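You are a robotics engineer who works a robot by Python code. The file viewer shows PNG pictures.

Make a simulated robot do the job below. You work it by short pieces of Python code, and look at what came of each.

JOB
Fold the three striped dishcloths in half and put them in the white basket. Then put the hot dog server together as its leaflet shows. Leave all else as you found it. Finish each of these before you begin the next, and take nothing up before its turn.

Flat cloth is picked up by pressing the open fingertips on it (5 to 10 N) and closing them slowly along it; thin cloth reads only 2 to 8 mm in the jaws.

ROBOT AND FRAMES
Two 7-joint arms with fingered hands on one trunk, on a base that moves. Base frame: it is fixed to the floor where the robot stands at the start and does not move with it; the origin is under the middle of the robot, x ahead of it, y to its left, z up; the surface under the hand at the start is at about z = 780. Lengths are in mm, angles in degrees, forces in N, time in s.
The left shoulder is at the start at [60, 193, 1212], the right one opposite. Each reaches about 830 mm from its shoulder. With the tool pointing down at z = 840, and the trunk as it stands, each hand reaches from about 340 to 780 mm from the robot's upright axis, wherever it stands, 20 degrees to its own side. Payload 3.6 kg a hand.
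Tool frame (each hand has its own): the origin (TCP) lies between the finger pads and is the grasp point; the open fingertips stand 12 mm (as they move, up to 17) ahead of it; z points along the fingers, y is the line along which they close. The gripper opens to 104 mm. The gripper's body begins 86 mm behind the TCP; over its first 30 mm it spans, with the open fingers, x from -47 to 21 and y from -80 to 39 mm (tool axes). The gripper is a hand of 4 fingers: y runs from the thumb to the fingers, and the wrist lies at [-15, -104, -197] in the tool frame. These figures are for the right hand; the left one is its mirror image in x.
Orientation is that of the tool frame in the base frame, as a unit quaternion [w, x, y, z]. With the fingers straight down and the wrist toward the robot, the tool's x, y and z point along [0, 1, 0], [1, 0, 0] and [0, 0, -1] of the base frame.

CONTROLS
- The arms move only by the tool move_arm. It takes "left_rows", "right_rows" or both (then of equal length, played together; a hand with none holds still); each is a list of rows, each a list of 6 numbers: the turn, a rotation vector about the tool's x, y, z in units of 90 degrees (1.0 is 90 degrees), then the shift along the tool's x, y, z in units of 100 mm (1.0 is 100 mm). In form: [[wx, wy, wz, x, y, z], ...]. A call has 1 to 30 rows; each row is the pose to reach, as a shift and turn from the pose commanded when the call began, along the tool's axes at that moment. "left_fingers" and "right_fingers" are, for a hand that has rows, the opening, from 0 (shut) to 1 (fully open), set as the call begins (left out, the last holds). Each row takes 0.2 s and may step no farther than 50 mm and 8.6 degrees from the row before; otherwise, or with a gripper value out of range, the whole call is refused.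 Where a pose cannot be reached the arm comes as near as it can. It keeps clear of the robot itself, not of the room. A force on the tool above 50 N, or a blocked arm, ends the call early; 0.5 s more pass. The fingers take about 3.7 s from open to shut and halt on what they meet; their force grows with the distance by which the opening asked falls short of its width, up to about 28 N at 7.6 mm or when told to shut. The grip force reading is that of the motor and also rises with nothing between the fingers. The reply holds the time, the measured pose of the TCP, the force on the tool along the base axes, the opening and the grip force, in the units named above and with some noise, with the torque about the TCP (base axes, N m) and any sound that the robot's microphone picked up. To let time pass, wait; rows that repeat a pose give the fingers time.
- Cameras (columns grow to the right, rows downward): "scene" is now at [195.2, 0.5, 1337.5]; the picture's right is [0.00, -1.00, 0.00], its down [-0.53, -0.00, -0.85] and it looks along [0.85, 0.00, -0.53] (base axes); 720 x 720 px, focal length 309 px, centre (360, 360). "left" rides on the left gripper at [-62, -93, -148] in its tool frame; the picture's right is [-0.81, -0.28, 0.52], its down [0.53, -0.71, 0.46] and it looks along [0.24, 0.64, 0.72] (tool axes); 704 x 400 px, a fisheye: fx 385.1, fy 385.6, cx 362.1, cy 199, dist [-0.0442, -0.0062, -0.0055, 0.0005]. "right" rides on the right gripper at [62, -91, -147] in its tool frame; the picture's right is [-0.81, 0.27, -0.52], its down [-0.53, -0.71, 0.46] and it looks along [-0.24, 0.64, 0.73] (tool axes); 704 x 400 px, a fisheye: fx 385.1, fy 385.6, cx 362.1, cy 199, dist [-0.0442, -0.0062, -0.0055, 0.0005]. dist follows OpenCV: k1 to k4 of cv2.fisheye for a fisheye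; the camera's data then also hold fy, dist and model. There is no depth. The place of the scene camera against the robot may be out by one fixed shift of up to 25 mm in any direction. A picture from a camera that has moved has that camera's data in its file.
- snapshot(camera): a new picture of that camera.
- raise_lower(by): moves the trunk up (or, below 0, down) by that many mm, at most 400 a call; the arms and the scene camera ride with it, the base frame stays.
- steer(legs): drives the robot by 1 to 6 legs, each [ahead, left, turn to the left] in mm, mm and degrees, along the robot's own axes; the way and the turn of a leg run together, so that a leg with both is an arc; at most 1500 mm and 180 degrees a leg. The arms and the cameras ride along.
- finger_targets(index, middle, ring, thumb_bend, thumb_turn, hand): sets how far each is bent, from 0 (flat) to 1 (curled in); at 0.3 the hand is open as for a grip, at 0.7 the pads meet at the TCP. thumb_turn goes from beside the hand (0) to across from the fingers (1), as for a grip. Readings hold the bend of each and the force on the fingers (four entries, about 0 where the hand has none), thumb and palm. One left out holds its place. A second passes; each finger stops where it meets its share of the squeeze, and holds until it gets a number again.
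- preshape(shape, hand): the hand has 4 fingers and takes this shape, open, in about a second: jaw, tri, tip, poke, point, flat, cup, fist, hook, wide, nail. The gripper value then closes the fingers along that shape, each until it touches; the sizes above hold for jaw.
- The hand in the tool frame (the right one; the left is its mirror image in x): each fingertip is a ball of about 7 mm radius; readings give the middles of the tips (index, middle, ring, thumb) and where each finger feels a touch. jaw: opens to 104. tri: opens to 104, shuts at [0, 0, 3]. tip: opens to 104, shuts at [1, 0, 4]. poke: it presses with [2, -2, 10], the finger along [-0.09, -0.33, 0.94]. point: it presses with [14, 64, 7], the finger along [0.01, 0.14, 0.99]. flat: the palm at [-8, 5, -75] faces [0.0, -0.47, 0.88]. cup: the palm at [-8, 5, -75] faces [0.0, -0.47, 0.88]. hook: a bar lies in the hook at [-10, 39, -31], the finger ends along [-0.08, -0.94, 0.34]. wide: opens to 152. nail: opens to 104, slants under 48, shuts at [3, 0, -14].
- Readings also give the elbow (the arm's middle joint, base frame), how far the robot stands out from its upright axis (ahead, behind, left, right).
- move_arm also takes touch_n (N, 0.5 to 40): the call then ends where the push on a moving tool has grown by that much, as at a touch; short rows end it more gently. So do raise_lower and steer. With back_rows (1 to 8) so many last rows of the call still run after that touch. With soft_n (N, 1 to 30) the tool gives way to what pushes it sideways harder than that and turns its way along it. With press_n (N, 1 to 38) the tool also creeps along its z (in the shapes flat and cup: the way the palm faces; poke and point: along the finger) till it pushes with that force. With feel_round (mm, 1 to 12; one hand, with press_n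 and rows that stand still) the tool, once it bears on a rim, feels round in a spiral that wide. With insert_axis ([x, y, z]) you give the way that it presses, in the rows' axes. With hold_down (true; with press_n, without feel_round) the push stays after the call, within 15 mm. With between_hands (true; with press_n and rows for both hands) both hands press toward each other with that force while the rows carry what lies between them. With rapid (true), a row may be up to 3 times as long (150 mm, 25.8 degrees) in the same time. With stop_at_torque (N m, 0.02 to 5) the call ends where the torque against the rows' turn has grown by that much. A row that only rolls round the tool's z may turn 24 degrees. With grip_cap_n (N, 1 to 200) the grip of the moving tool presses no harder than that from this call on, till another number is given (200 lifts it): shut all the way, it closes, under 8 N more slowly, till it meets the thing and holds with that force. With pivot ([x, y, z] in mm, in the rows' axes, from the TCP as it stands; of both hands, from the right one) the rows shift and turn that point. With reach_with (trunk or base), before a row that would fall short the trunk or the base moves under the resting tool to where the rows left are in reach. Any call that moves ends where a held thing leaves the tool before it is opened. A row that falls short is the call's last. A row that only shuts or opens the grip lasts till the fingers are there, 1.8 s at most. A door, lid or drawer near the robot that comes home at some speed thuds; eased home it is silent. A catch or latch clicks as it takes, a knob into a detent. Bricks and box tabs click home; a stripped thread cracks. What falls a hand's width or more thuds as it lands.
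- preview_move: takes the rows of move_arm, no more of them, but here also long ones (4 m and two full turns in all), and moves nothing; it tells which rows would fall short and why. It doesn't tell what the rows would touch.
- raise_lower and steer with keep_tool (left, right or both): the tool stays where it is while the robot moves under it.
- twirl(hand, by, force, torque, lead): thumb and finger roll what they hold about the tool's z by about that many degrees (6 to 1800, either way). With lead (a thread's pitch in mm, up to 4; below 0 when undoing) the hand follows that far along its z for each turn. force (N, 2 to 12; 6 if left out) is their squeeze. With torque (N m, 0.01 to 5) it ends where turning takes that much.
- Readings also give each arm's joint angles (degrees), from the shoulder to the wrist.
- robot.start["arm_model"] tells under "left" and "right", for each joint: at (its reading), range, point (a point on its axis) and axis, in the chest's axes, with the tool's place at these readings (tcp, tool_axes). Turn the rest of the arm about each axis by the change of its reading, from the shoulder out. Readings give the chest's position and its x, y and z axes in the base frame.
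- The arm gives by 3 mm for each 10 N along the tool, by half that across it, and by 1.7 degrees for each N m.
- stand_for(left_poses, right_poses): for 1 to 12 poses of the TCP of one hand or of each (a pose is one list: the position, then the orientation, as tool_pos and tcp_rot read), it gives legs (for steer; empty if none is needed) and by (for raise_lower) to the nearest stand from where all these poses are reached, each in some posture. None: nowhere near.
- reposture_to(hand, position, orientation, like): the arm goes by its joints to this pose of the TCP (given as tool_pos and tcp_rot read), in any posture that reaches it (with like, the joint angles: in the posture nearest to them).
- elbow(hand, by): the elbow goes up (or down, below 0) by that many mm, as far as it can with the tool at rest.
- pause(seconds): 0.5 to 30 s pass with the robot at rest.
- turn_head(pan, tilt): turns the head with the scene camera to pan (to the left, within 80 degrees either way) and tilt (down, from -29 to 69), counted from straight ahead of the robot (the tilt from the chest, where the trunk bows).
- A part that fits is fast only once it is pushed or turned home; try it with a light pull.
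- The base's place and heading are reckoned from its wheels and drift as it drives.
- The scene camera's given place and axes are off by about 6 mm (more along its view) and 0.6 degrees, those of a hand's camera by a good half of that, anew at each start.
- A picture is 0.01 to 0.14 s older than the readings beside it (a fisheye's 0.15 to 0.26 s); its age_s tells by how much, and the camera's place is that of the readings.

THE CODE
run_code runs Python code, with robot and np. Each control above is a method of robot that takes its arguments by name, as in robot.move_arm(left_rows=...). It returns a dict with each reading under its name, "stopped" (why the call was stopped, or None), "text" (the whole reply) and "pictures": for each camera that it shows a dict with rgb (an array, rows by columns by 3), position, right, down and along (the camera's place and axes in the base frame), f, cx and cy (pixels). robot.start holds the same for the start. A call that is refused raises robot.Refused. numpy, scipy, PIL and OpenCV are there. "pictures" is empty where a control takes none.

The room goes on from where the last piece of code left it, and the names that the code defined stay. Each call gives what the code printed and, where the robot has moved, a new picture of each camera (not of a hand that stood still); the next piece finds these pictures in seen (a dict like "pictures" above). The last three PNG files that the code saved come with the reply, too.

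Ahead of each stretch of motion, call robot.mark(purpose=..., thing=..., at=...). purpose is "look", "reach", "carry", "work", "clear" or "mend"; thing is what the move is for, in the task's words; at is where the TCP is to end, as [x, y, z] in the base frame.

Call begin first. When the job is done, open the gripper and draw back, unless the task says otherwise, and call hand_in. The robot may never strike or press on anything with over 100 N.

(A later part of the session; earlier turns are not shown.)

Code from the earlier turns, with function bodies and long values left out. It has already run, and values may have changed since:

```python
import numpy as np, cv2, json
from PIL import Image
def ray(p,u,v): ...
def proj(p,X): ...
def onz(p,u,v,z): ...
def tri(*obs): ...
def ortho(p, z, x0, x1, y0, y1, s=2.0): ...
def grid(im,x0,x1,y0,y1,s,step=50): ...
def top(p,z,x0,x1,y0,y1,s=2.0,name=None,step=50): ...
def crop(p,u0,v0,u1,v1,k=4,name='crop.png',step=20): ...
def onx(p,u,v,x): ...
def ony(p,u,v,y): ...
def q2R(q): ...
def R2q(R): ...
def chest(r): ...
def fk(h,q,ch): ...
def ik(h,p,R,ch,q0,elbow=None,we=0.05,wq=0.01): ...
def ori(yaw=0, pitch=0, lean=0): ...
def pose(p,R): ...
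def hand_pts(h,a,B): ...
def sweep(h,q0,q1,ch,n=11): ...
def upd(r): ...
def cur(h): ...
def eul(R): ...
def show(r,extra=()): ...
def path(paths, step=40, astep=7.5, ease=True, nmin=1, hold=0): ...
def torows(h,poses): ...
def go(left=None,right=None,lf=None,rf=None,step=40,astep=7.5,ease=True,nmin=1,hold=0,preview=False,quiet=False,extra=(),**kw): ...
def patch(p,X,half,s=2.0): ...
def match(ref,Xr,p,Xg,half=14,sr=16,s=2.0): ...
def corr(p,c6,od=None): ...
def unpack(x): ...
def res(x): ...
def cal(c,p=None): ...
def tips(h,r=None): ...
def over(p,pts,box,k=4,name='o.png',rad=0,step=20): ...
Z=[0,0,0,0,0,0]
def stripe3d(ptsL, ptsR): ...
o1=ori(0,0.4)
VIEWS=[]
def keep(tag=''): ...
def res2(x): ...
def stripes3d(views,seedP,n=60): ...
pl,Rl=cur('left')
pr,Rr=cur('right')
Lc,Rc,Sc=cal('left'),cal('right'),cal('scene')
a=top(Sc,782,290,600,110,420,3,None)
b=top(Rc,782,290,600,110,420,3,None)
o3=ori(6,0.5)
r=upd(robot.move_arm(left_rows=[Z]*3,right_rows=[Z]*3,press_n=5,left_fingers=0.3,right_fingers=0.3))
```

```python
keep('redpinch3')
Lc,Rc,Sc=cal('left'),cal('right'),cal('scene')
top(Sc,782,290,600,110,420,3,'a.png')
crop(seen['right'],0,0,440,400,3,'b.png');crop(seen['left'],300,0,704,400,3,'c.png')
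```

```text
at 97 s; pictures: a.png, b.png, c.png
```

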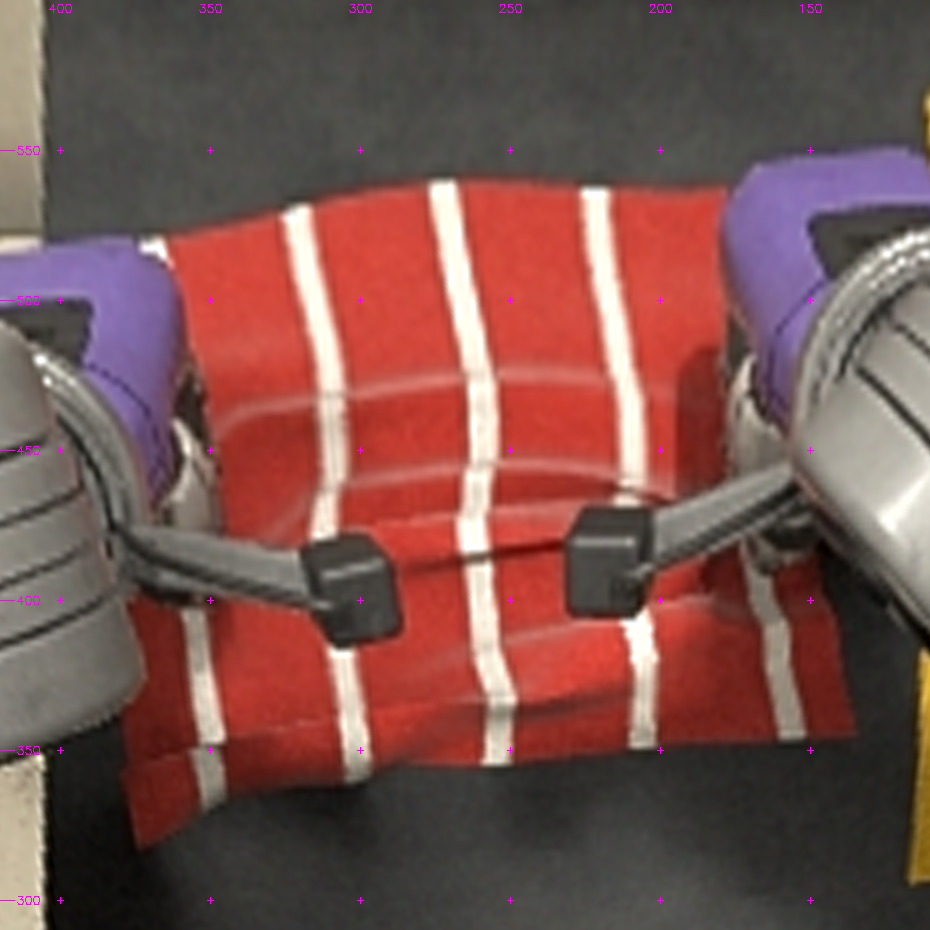

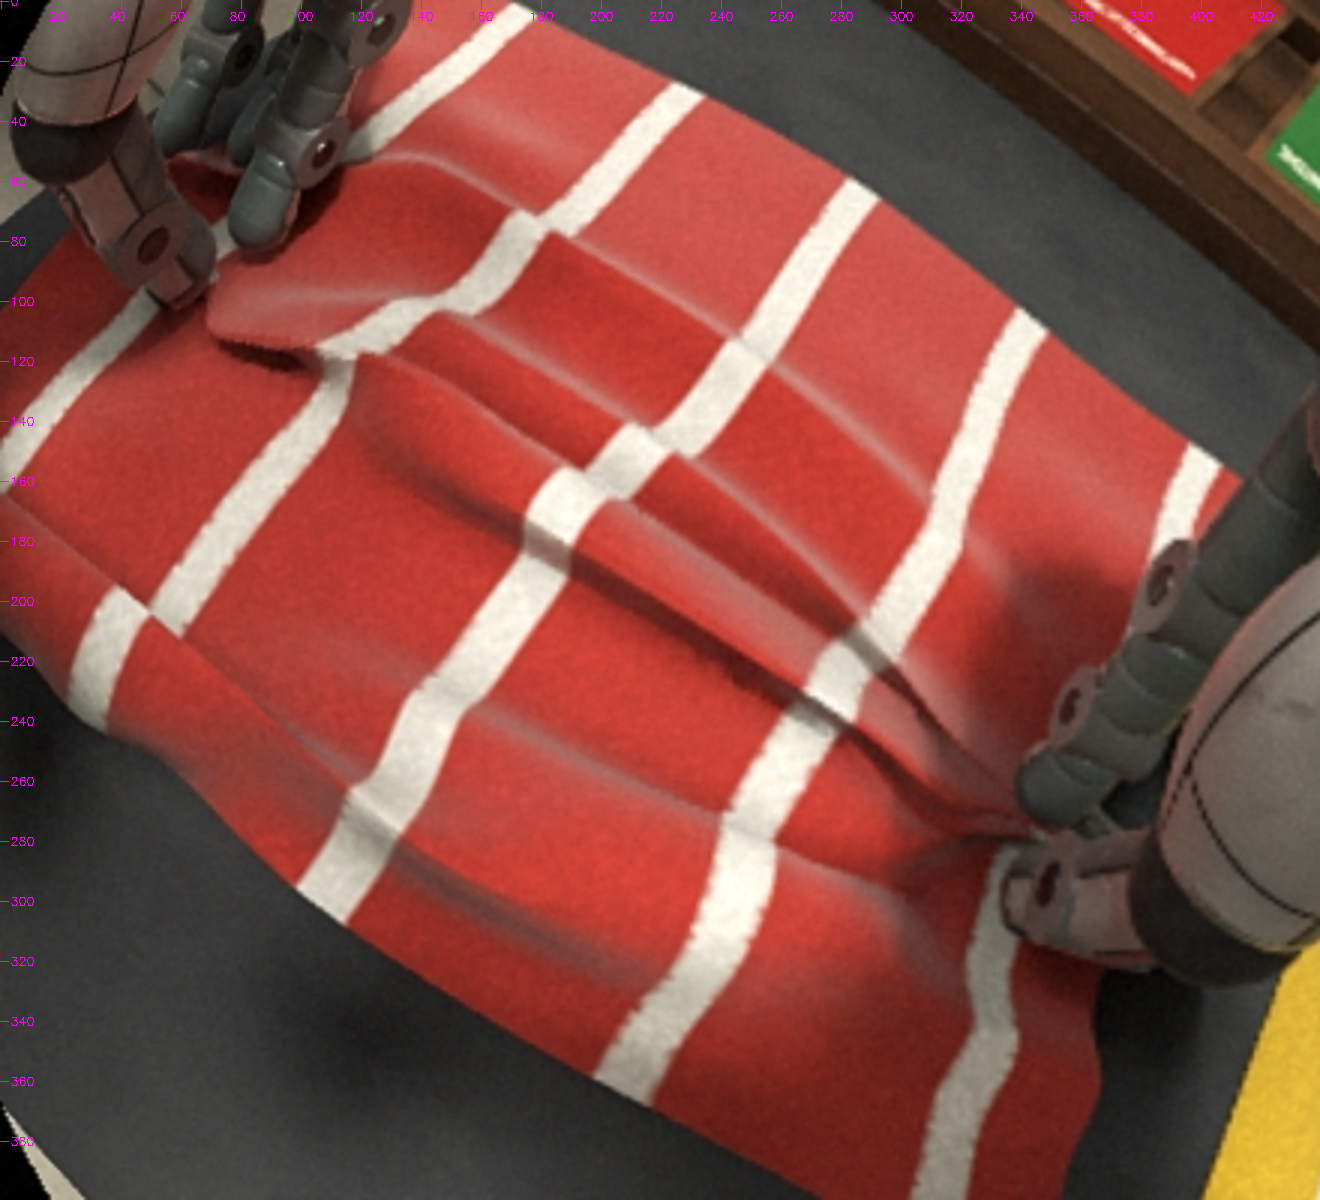

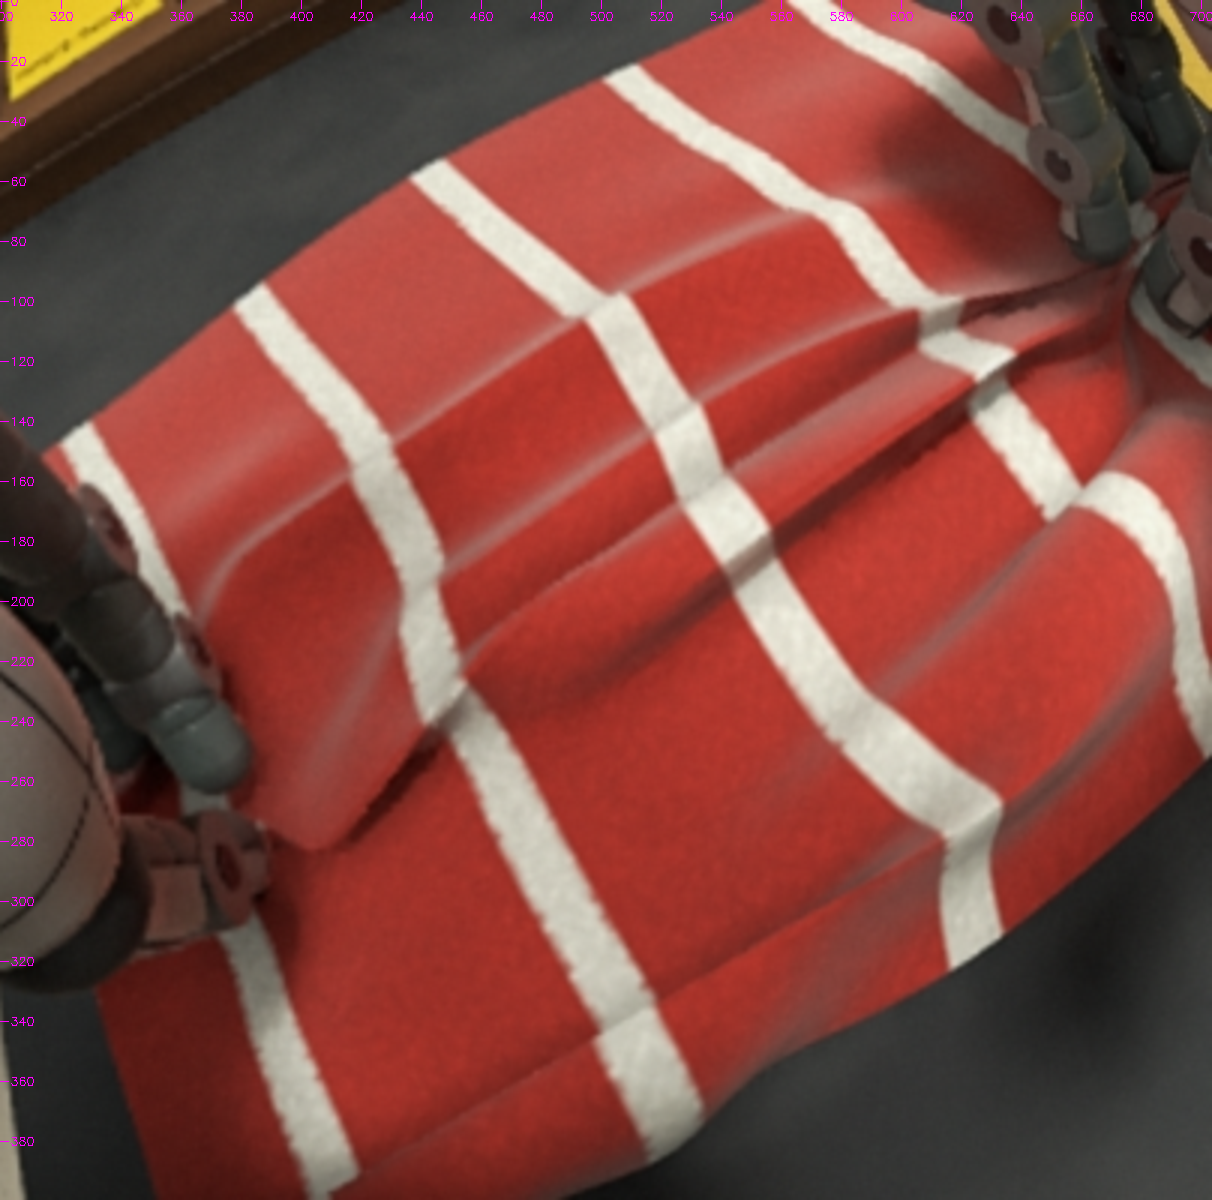

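```python
r=upd(robot.move_arm(left_rows=[Z]*3,right_rows=[Z]*3,press_n=3,left_fingers=0,right_fingers=0,grip_cap_n=12));show(r,('moment','fingertips'))
pl,Rl=cur('left');pr,Rr=cur('right')
r=go(left=[(pl+[0,0,30],o3)],right=[(pr+[0,0,30],o3)],step=7,extra=('fingertips',))
```

```text
t 97.8 stopped None | base [-40.7, 214.1, 0.3] chest [2.2, 217.8, 1220.0] out [510.0, 260.0, 460.0, 350.0]
  left [410.6, 354.2, 791.3] ypl [6.2 0.6 0.2] F [1.4, 0.9, 2.7] w 13.2 g 11.6 elb [181.0, 616.0, 1039.0] q [66, 46, -78, 117, 13, -76, 82]
      moment [-0.04, -0.01, -0.03]
      fingertips [[-6.2, 6.4, 3.3], [10.5, 18.5, 1.9], [27.2, 10.4, -0.3], [-0.6, -1.6, -1.2]]
  right [430.8, 167.1, 794.6] ypl [ 5.6  0.9 -0. ] F [1.0, 0.3, 3.9] w 0.0 g 12.4 elb [128.0, -62.0, 931.0] q [41, 20, -43, 110, 2, -78, 42]
      moment [0.01, -0.05, -0.02]
      fingertips [[7.0, -1.6, 1.8], [-9.2, 0.8, 3.3], [-28.1, 0.5, -0.3], [-0.1, -16.6, 3.6]]
  * left_mean force [1.49, 0.2, 2.29]
  * right_mean force [1.13, 0.56, 3.8]
  * left joints allow a turn about the tool's z of [60.0, -100.0]
  * right joints allow a turn about the tool's z of [70.0, -220.0]
t 99.0 stopped stopped in row 4 (left hand): the held thing left the tool; the commanded pose is now the measured one | base [-40.7, 214.1, 0.3] chest [2.4, 217.7, 1220.0] out [510.0, 260.0, 470.0, 350.0]
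  left [410.4, 354.4, 807.6] ypl [ 6.2  0.5 -0.3] F [0.0, 0.3, 0.3] w 0.0 g 0.0 elb [184.0, 618.0, 1044.0] q [67, 47, -77, 119, 14, -78, 81]
      fingertips [[-6.8, 4.2, 3.9], [11.6, 12.9, 4.2], [26.8, 2.2, 0.7], [-0.5, -7.1, 3.2]]
  right [430.3, 166.9, 810.2] ypl [ 6.   0.4 -0.1] F [-0.3, 0.7, -0.2] w 0.0 g 11.7 elb [134.0, -62.0, 933.0] q [42, 20, -42, 112, 3, -82, 41]
      fingertips [[7.0, -1.6, 1.8], [-9.2, 0.8, 3.3], [-28.1, 0.5, -0.3], [-0.1, -16.6, 3.6]]
  * left joints allow a turn about the tool's z of [240.0, -50.0]
  * right joints allow a turn about the tool's z of [70.0, -220.0]
  * stopped in row 4 (left hand) the held thing left the tool; the commanded pose is now the measured one
at 99 s; pictures: scene, right, left
```

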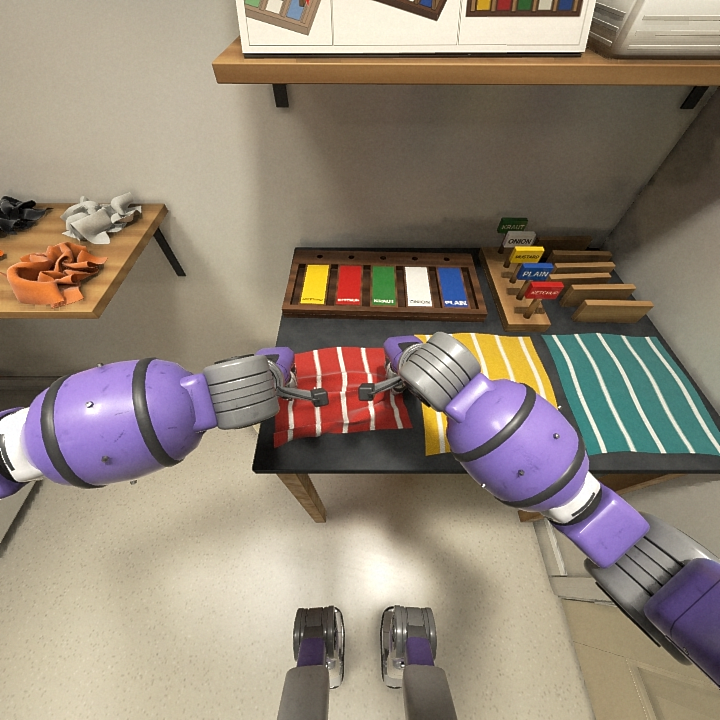

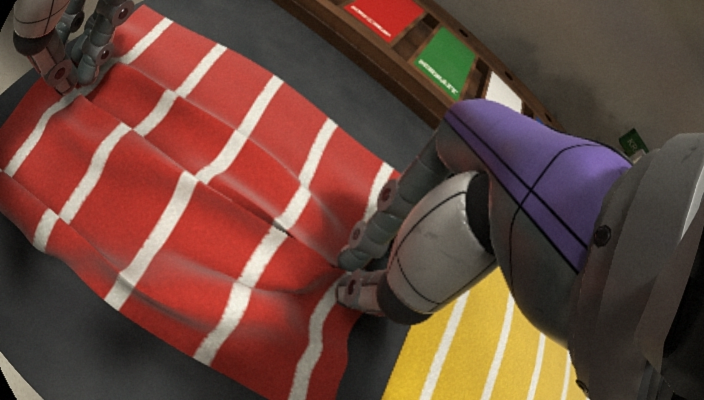

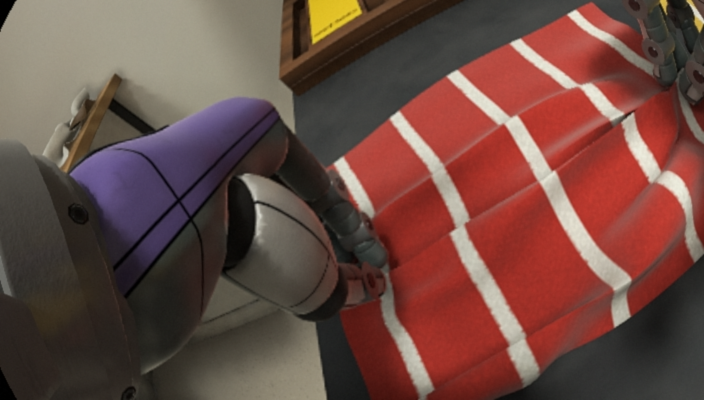

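```python
robot.mark(purpose='mend',thing='red dishcloth',at=[410,352,830])
r=go(left=[((410,353,832),o3)],right=[((428,167,840),o3)],lf=0.75,nmin=11,extra=('fingertips',))
keep('x')
Lc,Rc,Sc=cal('left'),cal('right'),cal('scene')
top(Sc,782,290,600,110,420,3,'a.png')
crop(seen['right'],0,0,440,400,3,'b.png')
```

```text
t 101.6 stopped None | base [-40.7, 214.1, 0.3] chest [2.4, 217.7, 1220.0] out [520.0, 260.0, 470.0, 350.0]
  left [410.2, 352.6, 832.0] ypl [ 6.2  0.3 -0.3] F [0.4, -0.3, 0.1] w 79.2 g 0.1 elb [188.0, 620.0, 1050.0] q [68, 47, -75, 122, 17, -82, 80]
      fingertips [[-6.3, 45.0, 3.9], [10.3, 45.7, 4.3], [27.5, 45.3, -0.8], [1.2, -47.0, 2.8]]
  right [427.8, 167.1, 840.3] ypl [6.  0.5 0. ] F [-0.5, 0.6, -0.1] w 0.0 g 12.1 elb [142.0, -61.0, 936.0] q [44, 20, -41, 116, 5, -87, 40]
      fingertips [[7.0, -1.6, 1.8], [-9.2, 0.8, 3.3], [-28.1, 0.5, -0.3], [-0.1, -16.6, 3.6]]
  * left joints allow a turn about the tool's z of [240.0, -90.0]
  * right joints allow a turn about the tool's z of [60.0, -230.0]
at 102 s; pictures: scene, right, left, a.png, b.png
```

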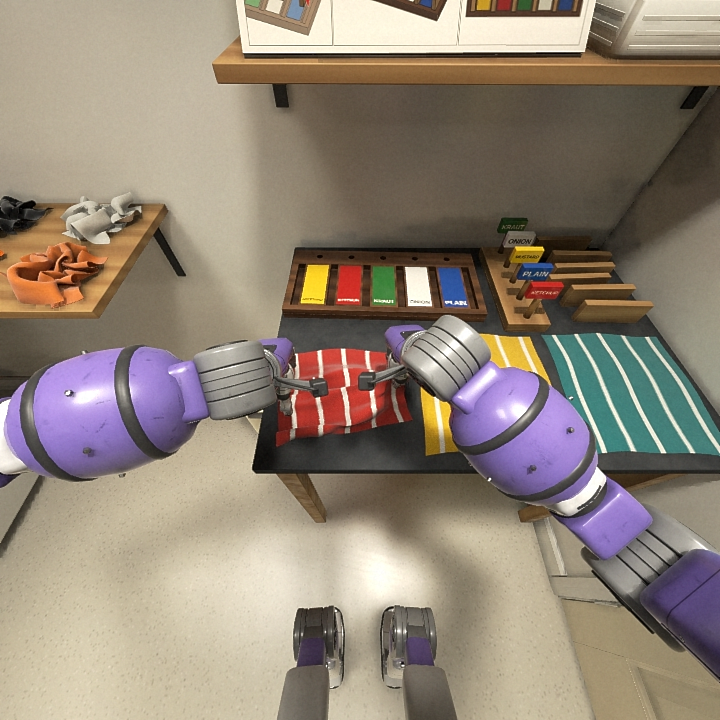

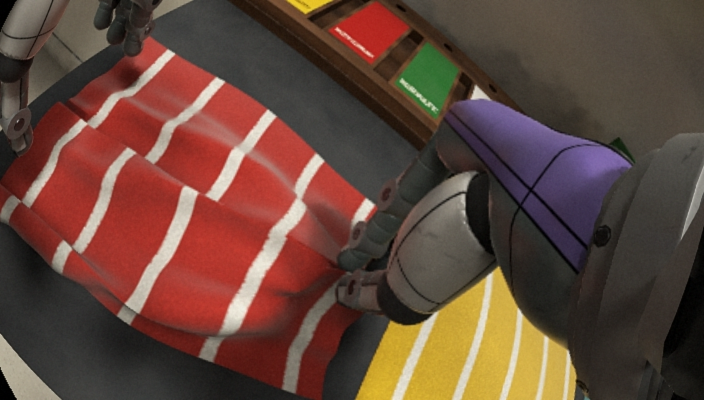

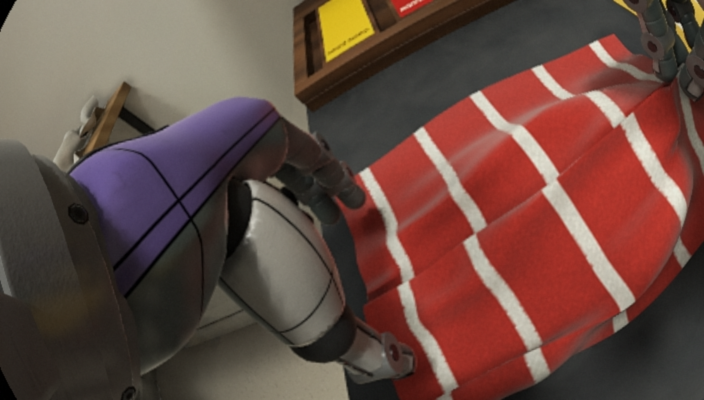

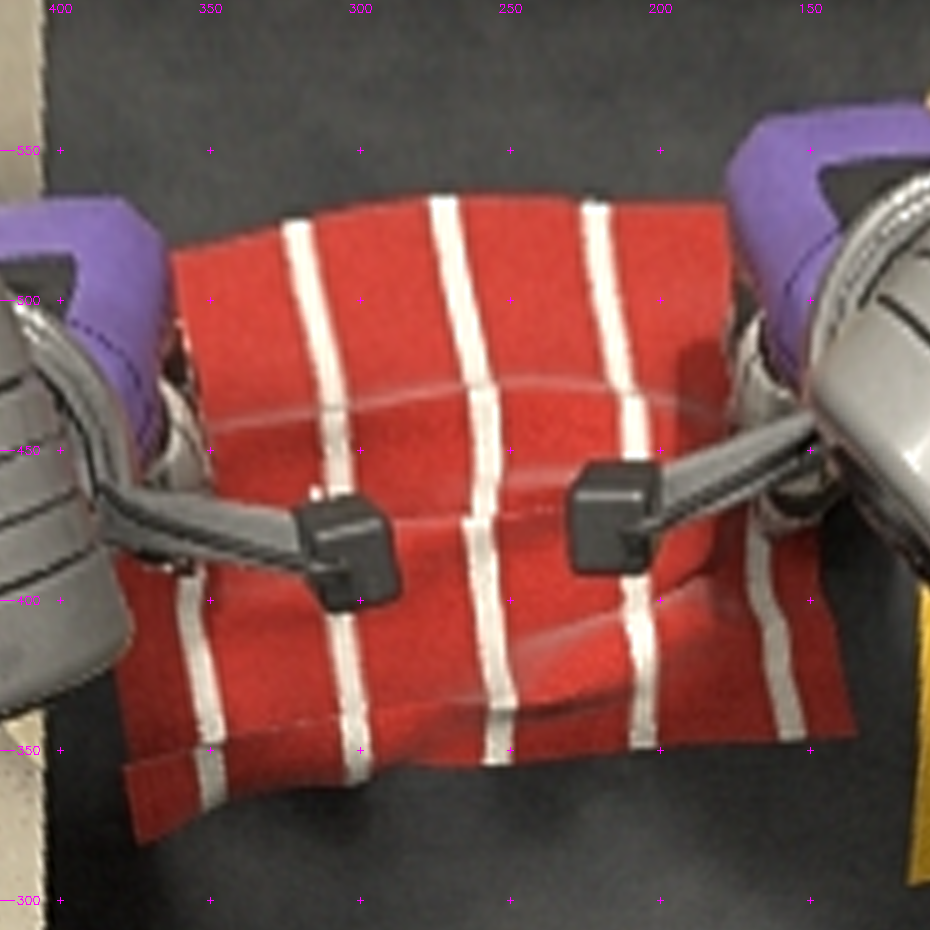

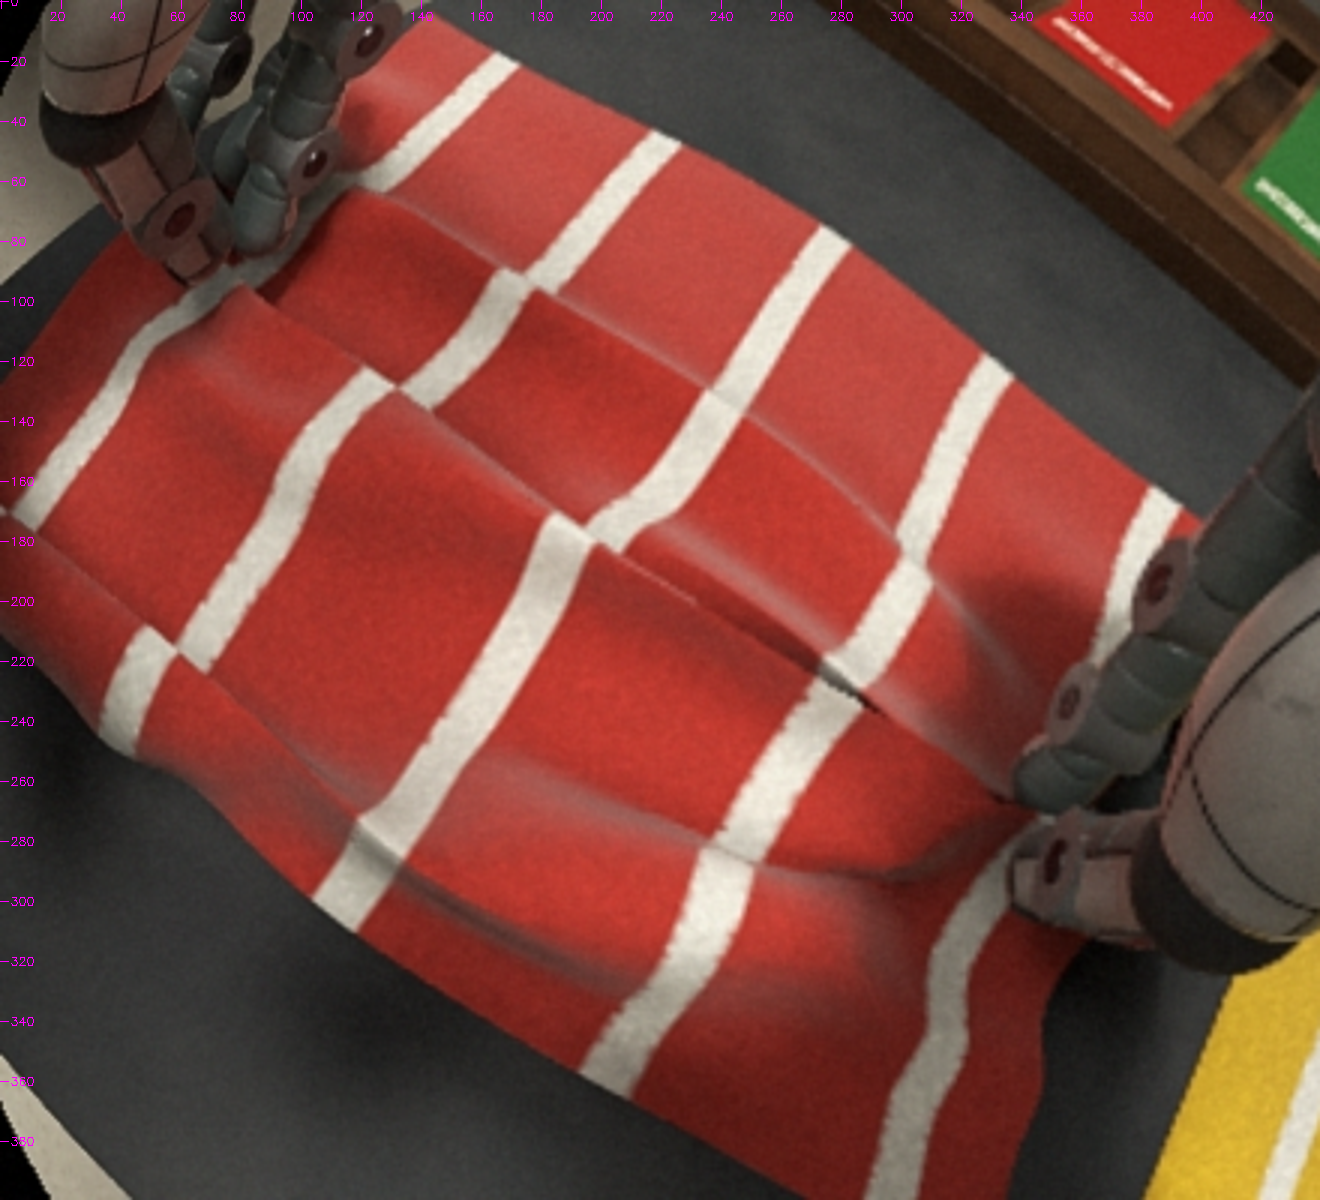

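```python
VIEWS.pop();keep('tent')
Lc,Rc,Sc=cal('left'),cal('right'),cal('scene')
for n,a,b in [('edge',(364,303),(61,101)),('c1',(403,284),(83,121)),('c2',(470,239),(131,149)),('c3',(548,184),(190,189)),('far1',(365,170),(170,51)),('far2',(419,130),(222,79))]:
    print(n,tri((Lc,*a),(Rc,*b)))
crop(seen['right'],0,0,440,400,3,'b.png');crop(seen['left'],300,0,704,400,3,'c.png')
```

```text
edge (array([413.1, 376.7, 792. ]), array([0.3, 0.3]))
c1 (array([413.6, 349.3, 794.1]), array([0.2, 0.2]))
c2 (array([415.3, 303.7, 807.1]), array([0.7, 0.7]))
c3 (array([412.4, 257.8, 823.7]), array([0.2, 0.2]))
far1 (array([508.5, 357.3, 789.8]), array([0., 0.]))
far2 (array([525.3, 311.8, 782.3]), array([0.3, 0.3]))
at 102 s; pictures: b.png, c.png
```

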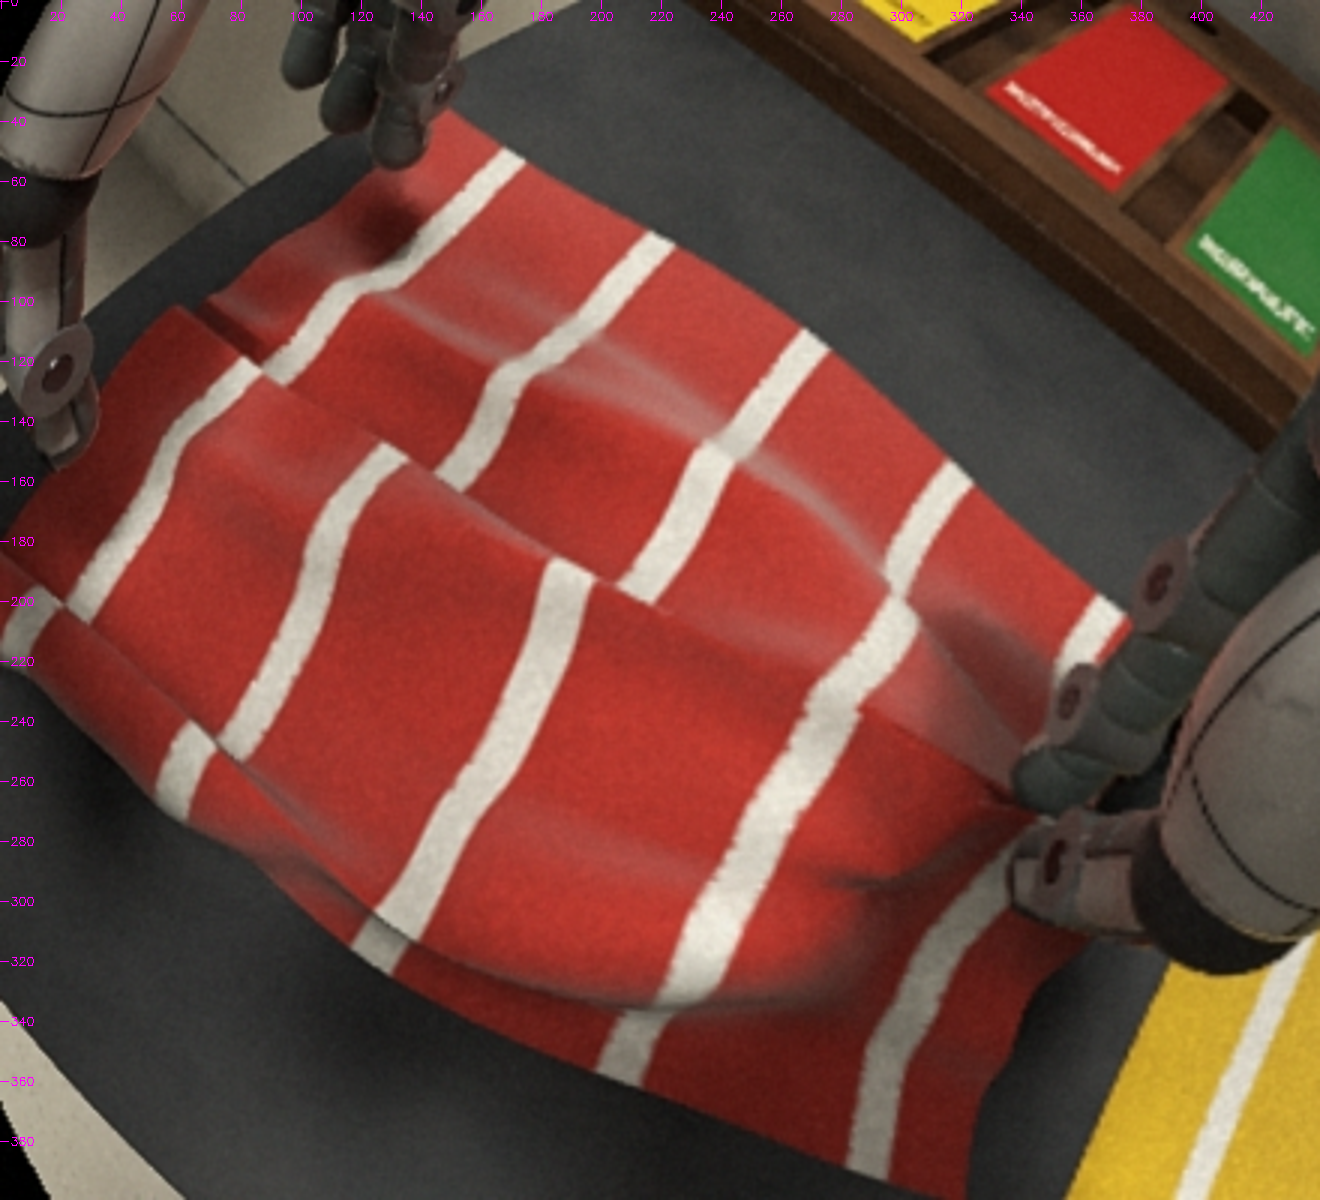

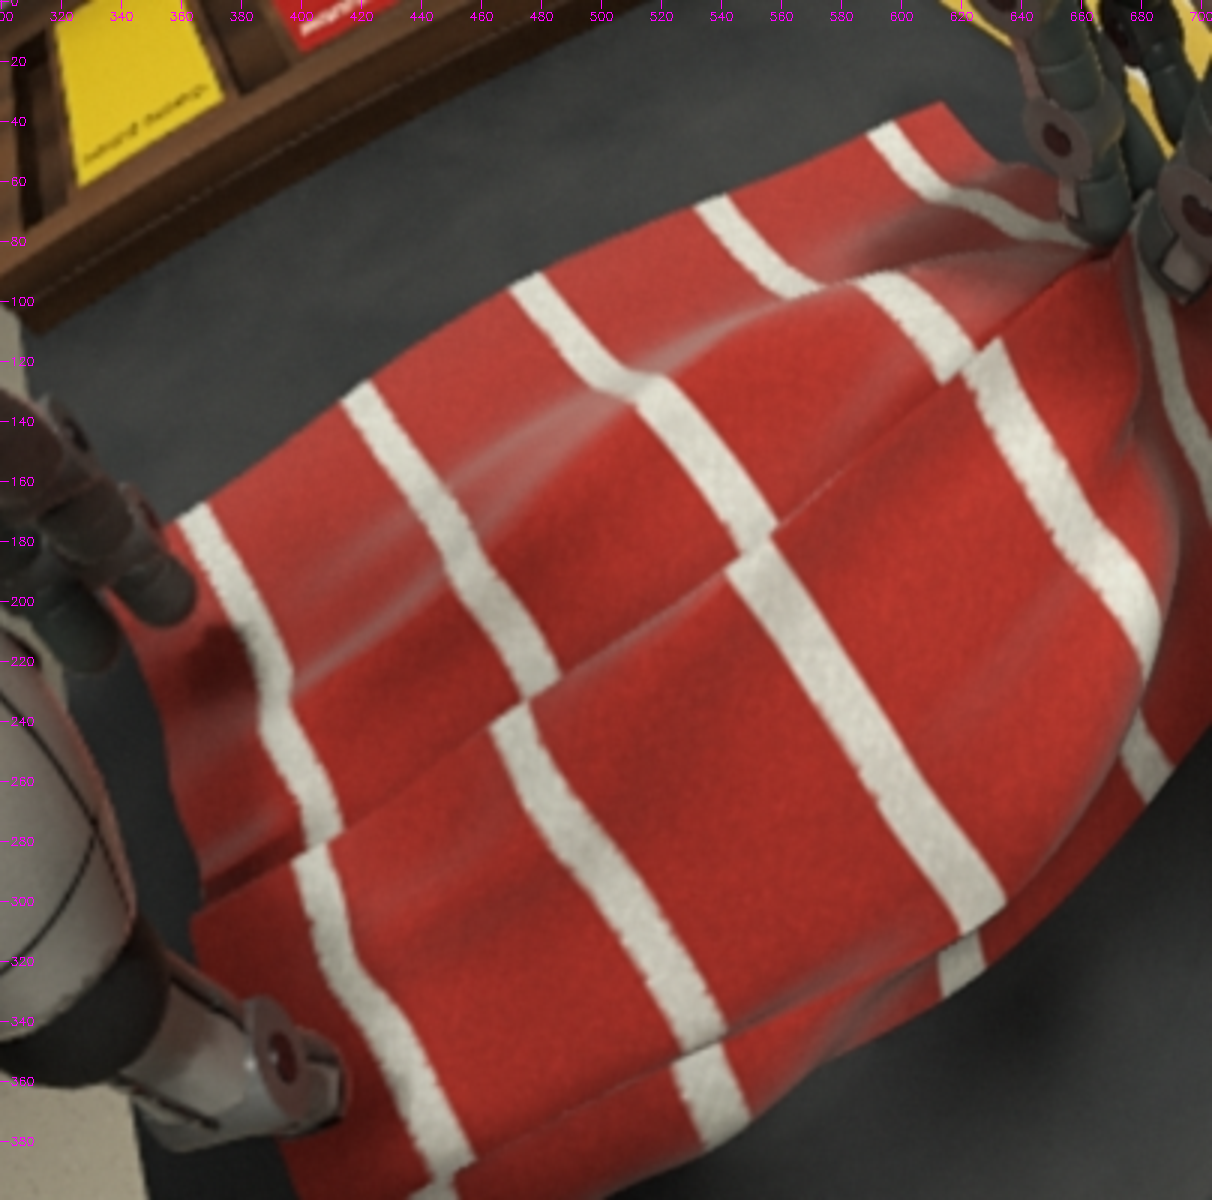

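```python
robot.mark(purpose='mend',thing='red dishcloth',at=[410,345,792])
o4=ori(3,1.0)
r=go(left=[((410,346,815),o4),((410,346,796),o4)],lf=0.65,step=10,quiet=True)
r=upd(robot.move_arm(left_rows=[Z]*5,press_n=4));show(r,('moment',))
r=upd(robot.move_arm(left_rows=[Z]*4,press_n=4,left_fingers=0.0,grip_cap_n=7.5));show(r,('moment','fingertips'))
```

```text
t 104.2 stopped None | base [-40.7, 214.1, 0.3] chest [2.2, 217.6, 1220.0] out [520.0, 260.0, 460.0, 350.0]
  left [410.7, 345.9, 792.7] ypl [2.8 0.9 0.3] F [-0.1, 0.3, 4.8] w 67.8 g 0.2 elb [180.0, 614.0, 1036.0] q [65, 46, -77, 117, 12, -74, 79]
      moment [-0.02, 0.19, 0.0]
  right [427.6, 167.0, 840.0] ypl [ 5.9  0.4 -0.1] F [-0.6, 0.6, -0.3] w 0.0 g 11.6 elb [142.0, -61.0, 936.0] q [44, 20, -41, 116, 5, -87, 40]
      moment [-0.06, -0.09, -0.05]
  * left_mean force [0.36, 0.11, 2.47]
  * right_mean force [-0.57, 0.61, -0.28]
  * left joints allow a turn about the tool's z of [60.0, -50.0]
t 108.1 stopped None | base [-40.7, 214.1, 0.3] chest [2.1, 217.6, 1220.0] out [510.0, 260.0, 460.0, 350.0]
  left [410.3, 346.0, 792.3] ypl [2.8 1.1 0.2] F [-0.1, -0.2, 5.0] w 3.9 g 7.2 elb [179.0, 614.0, 1035.0] q [65, 46, -77, 117, 12, -74, 79]
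      moment [0.05, 0.02, -0.02]
      fingertips [[-5.6, -1.7, 1.9], [10.6, 1.4, 3.4], [28.1, -0.1, 0.1], [0.6, -16.0, 1.9]]
  right [427.7, 167.0, 840.4] ypl [5.9 0.5 0. ] F [-0.5, 0.6, -0.2] w 0.0 g 12.4 elb [142.0, -61.0, 936.0] q [44, 20, -41, 116, 5, -87, 40]
      moment [-0.06, -0.08, -0.06]
      fingertips [[7.0, -1.6, 1.8], [-9.2, 0.8, 3.3], [-28.1, 0.5, -0.3], [-0.1, -16.6, 3.6]]
  * left_mean force [0.03, -0.61, 3.14]
  * right_mean force [-0.59, 0.53, -0.24]
  * left joints allow a turn about the tool's z of [60.0, -50.0]
at 108 s; pictures: scene, left
```

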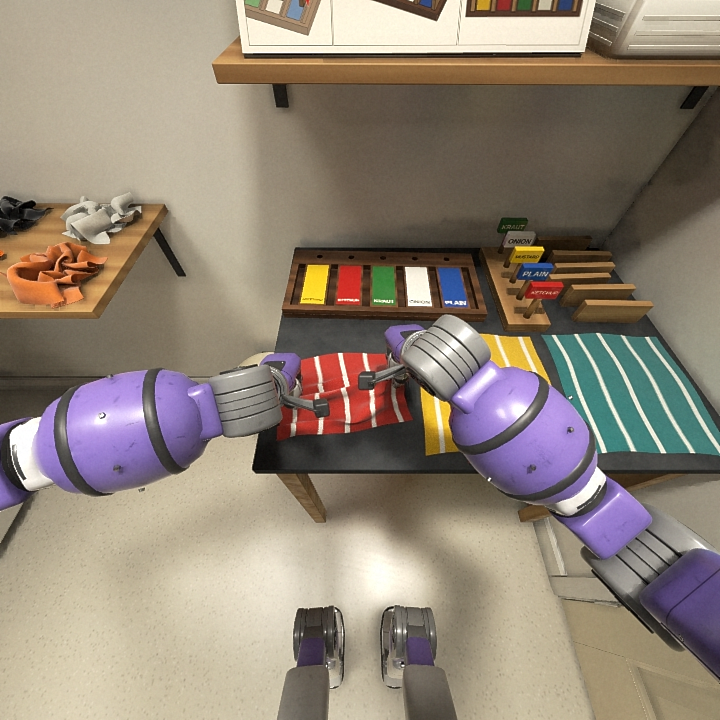

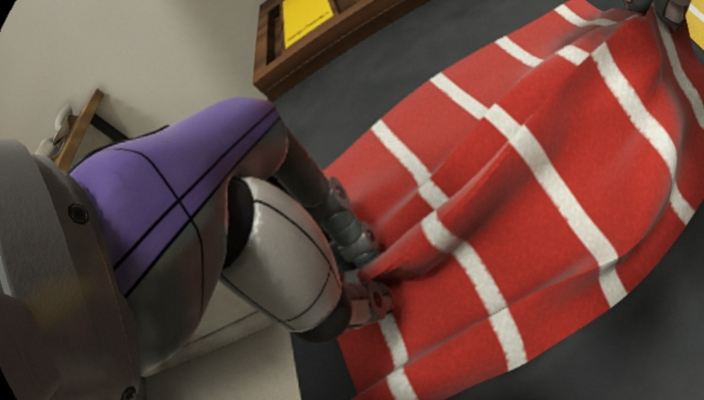

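```python
robot.mark(purpose='work',thing='red dishcloth',at=[440,165,960])
r=go(left=[((412,347,815),ori(3,1)),((420,348,860),ori(2,3)),((440,349,960),ori(0,12))],right=[((427,167,846),ori(5,1)),((427,166,870),ori(3,3)),((440,166,960),ori(0,12))],step=13,extra=('fingertips',))
```

```text
t 111.5 stopped None | base [-40.7, 214.1, 0.3] chest [2.3, 217.7, 1219.9] out [510.0, 260.0, 490.0, 330.0]
  left [439.6, 349.5, 958.5] ypl [ 0.1 12.1  0.3] F [0.4, 0.4, 0.1] w 2.8 g 7.2 elb [201.0, 636.0, 1092.0] q [78, 51, -68, 134, 21, -86, 74]
      fingertips [[-6.0, -0.6, 3.2], [11.0, -0.1, 3.5], [28.1, -0.1, 0.1], [-0.5, -16.3, 1.7]]
  right [440.3, 166.3, 960.0] ypl [ 0.1 12.1  0.3] F [-0.1, 0.4, -0.6] w 0.0 g 12.2 elb [181.0, -43.0, 951.0] q [51, 16, -40, 128, -3, -102, 42]
      fingertips [[6.8, -2.1, 3.4], [-9.2, 0.8, 3.3], [-28.1, 0.5, -0.3], [-0.1, -16.6, 3.6]]
  * left joints allow a turn about the tool's z of [250.0, -80.0]
  * right joints allow a turn about the tool's z of [60.0, -250.0]
at 112 s; pictures: scene, right, left
```

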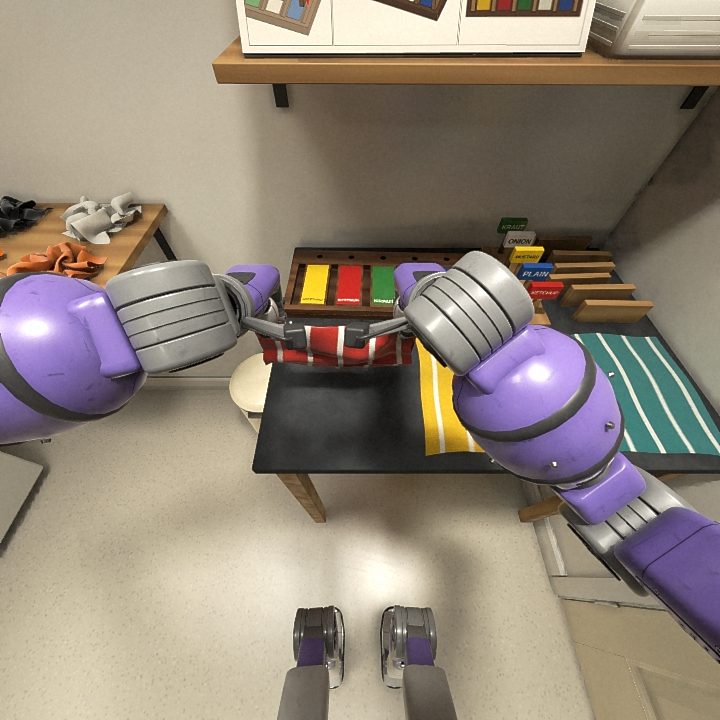

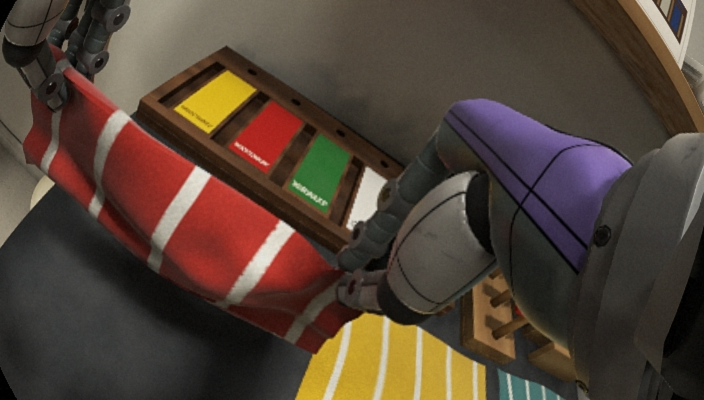

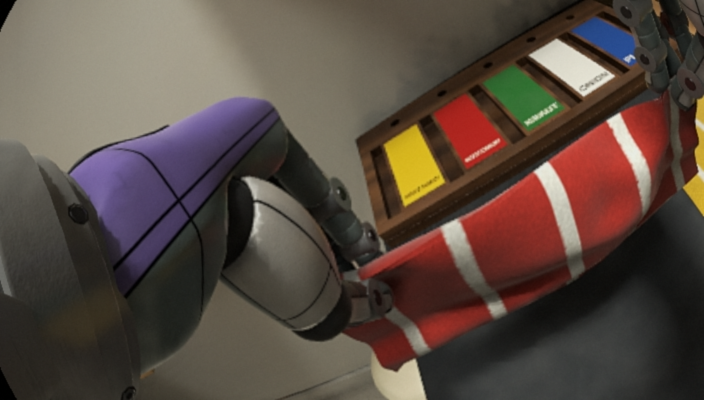

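```python
keep('redhang2')
Lc,Rc,Sc=cal('left'),cal('right'),cal('scene')
crop(seen['scene'],240,290,440,390,6,'a.png');crop(seen['right'],0,20,420,400,3,'b.png');crop(seen['left'],320,40,704,400,3,'c.png')
```

```text
at 112 s; pictures: a.png, b.png, c.png
```

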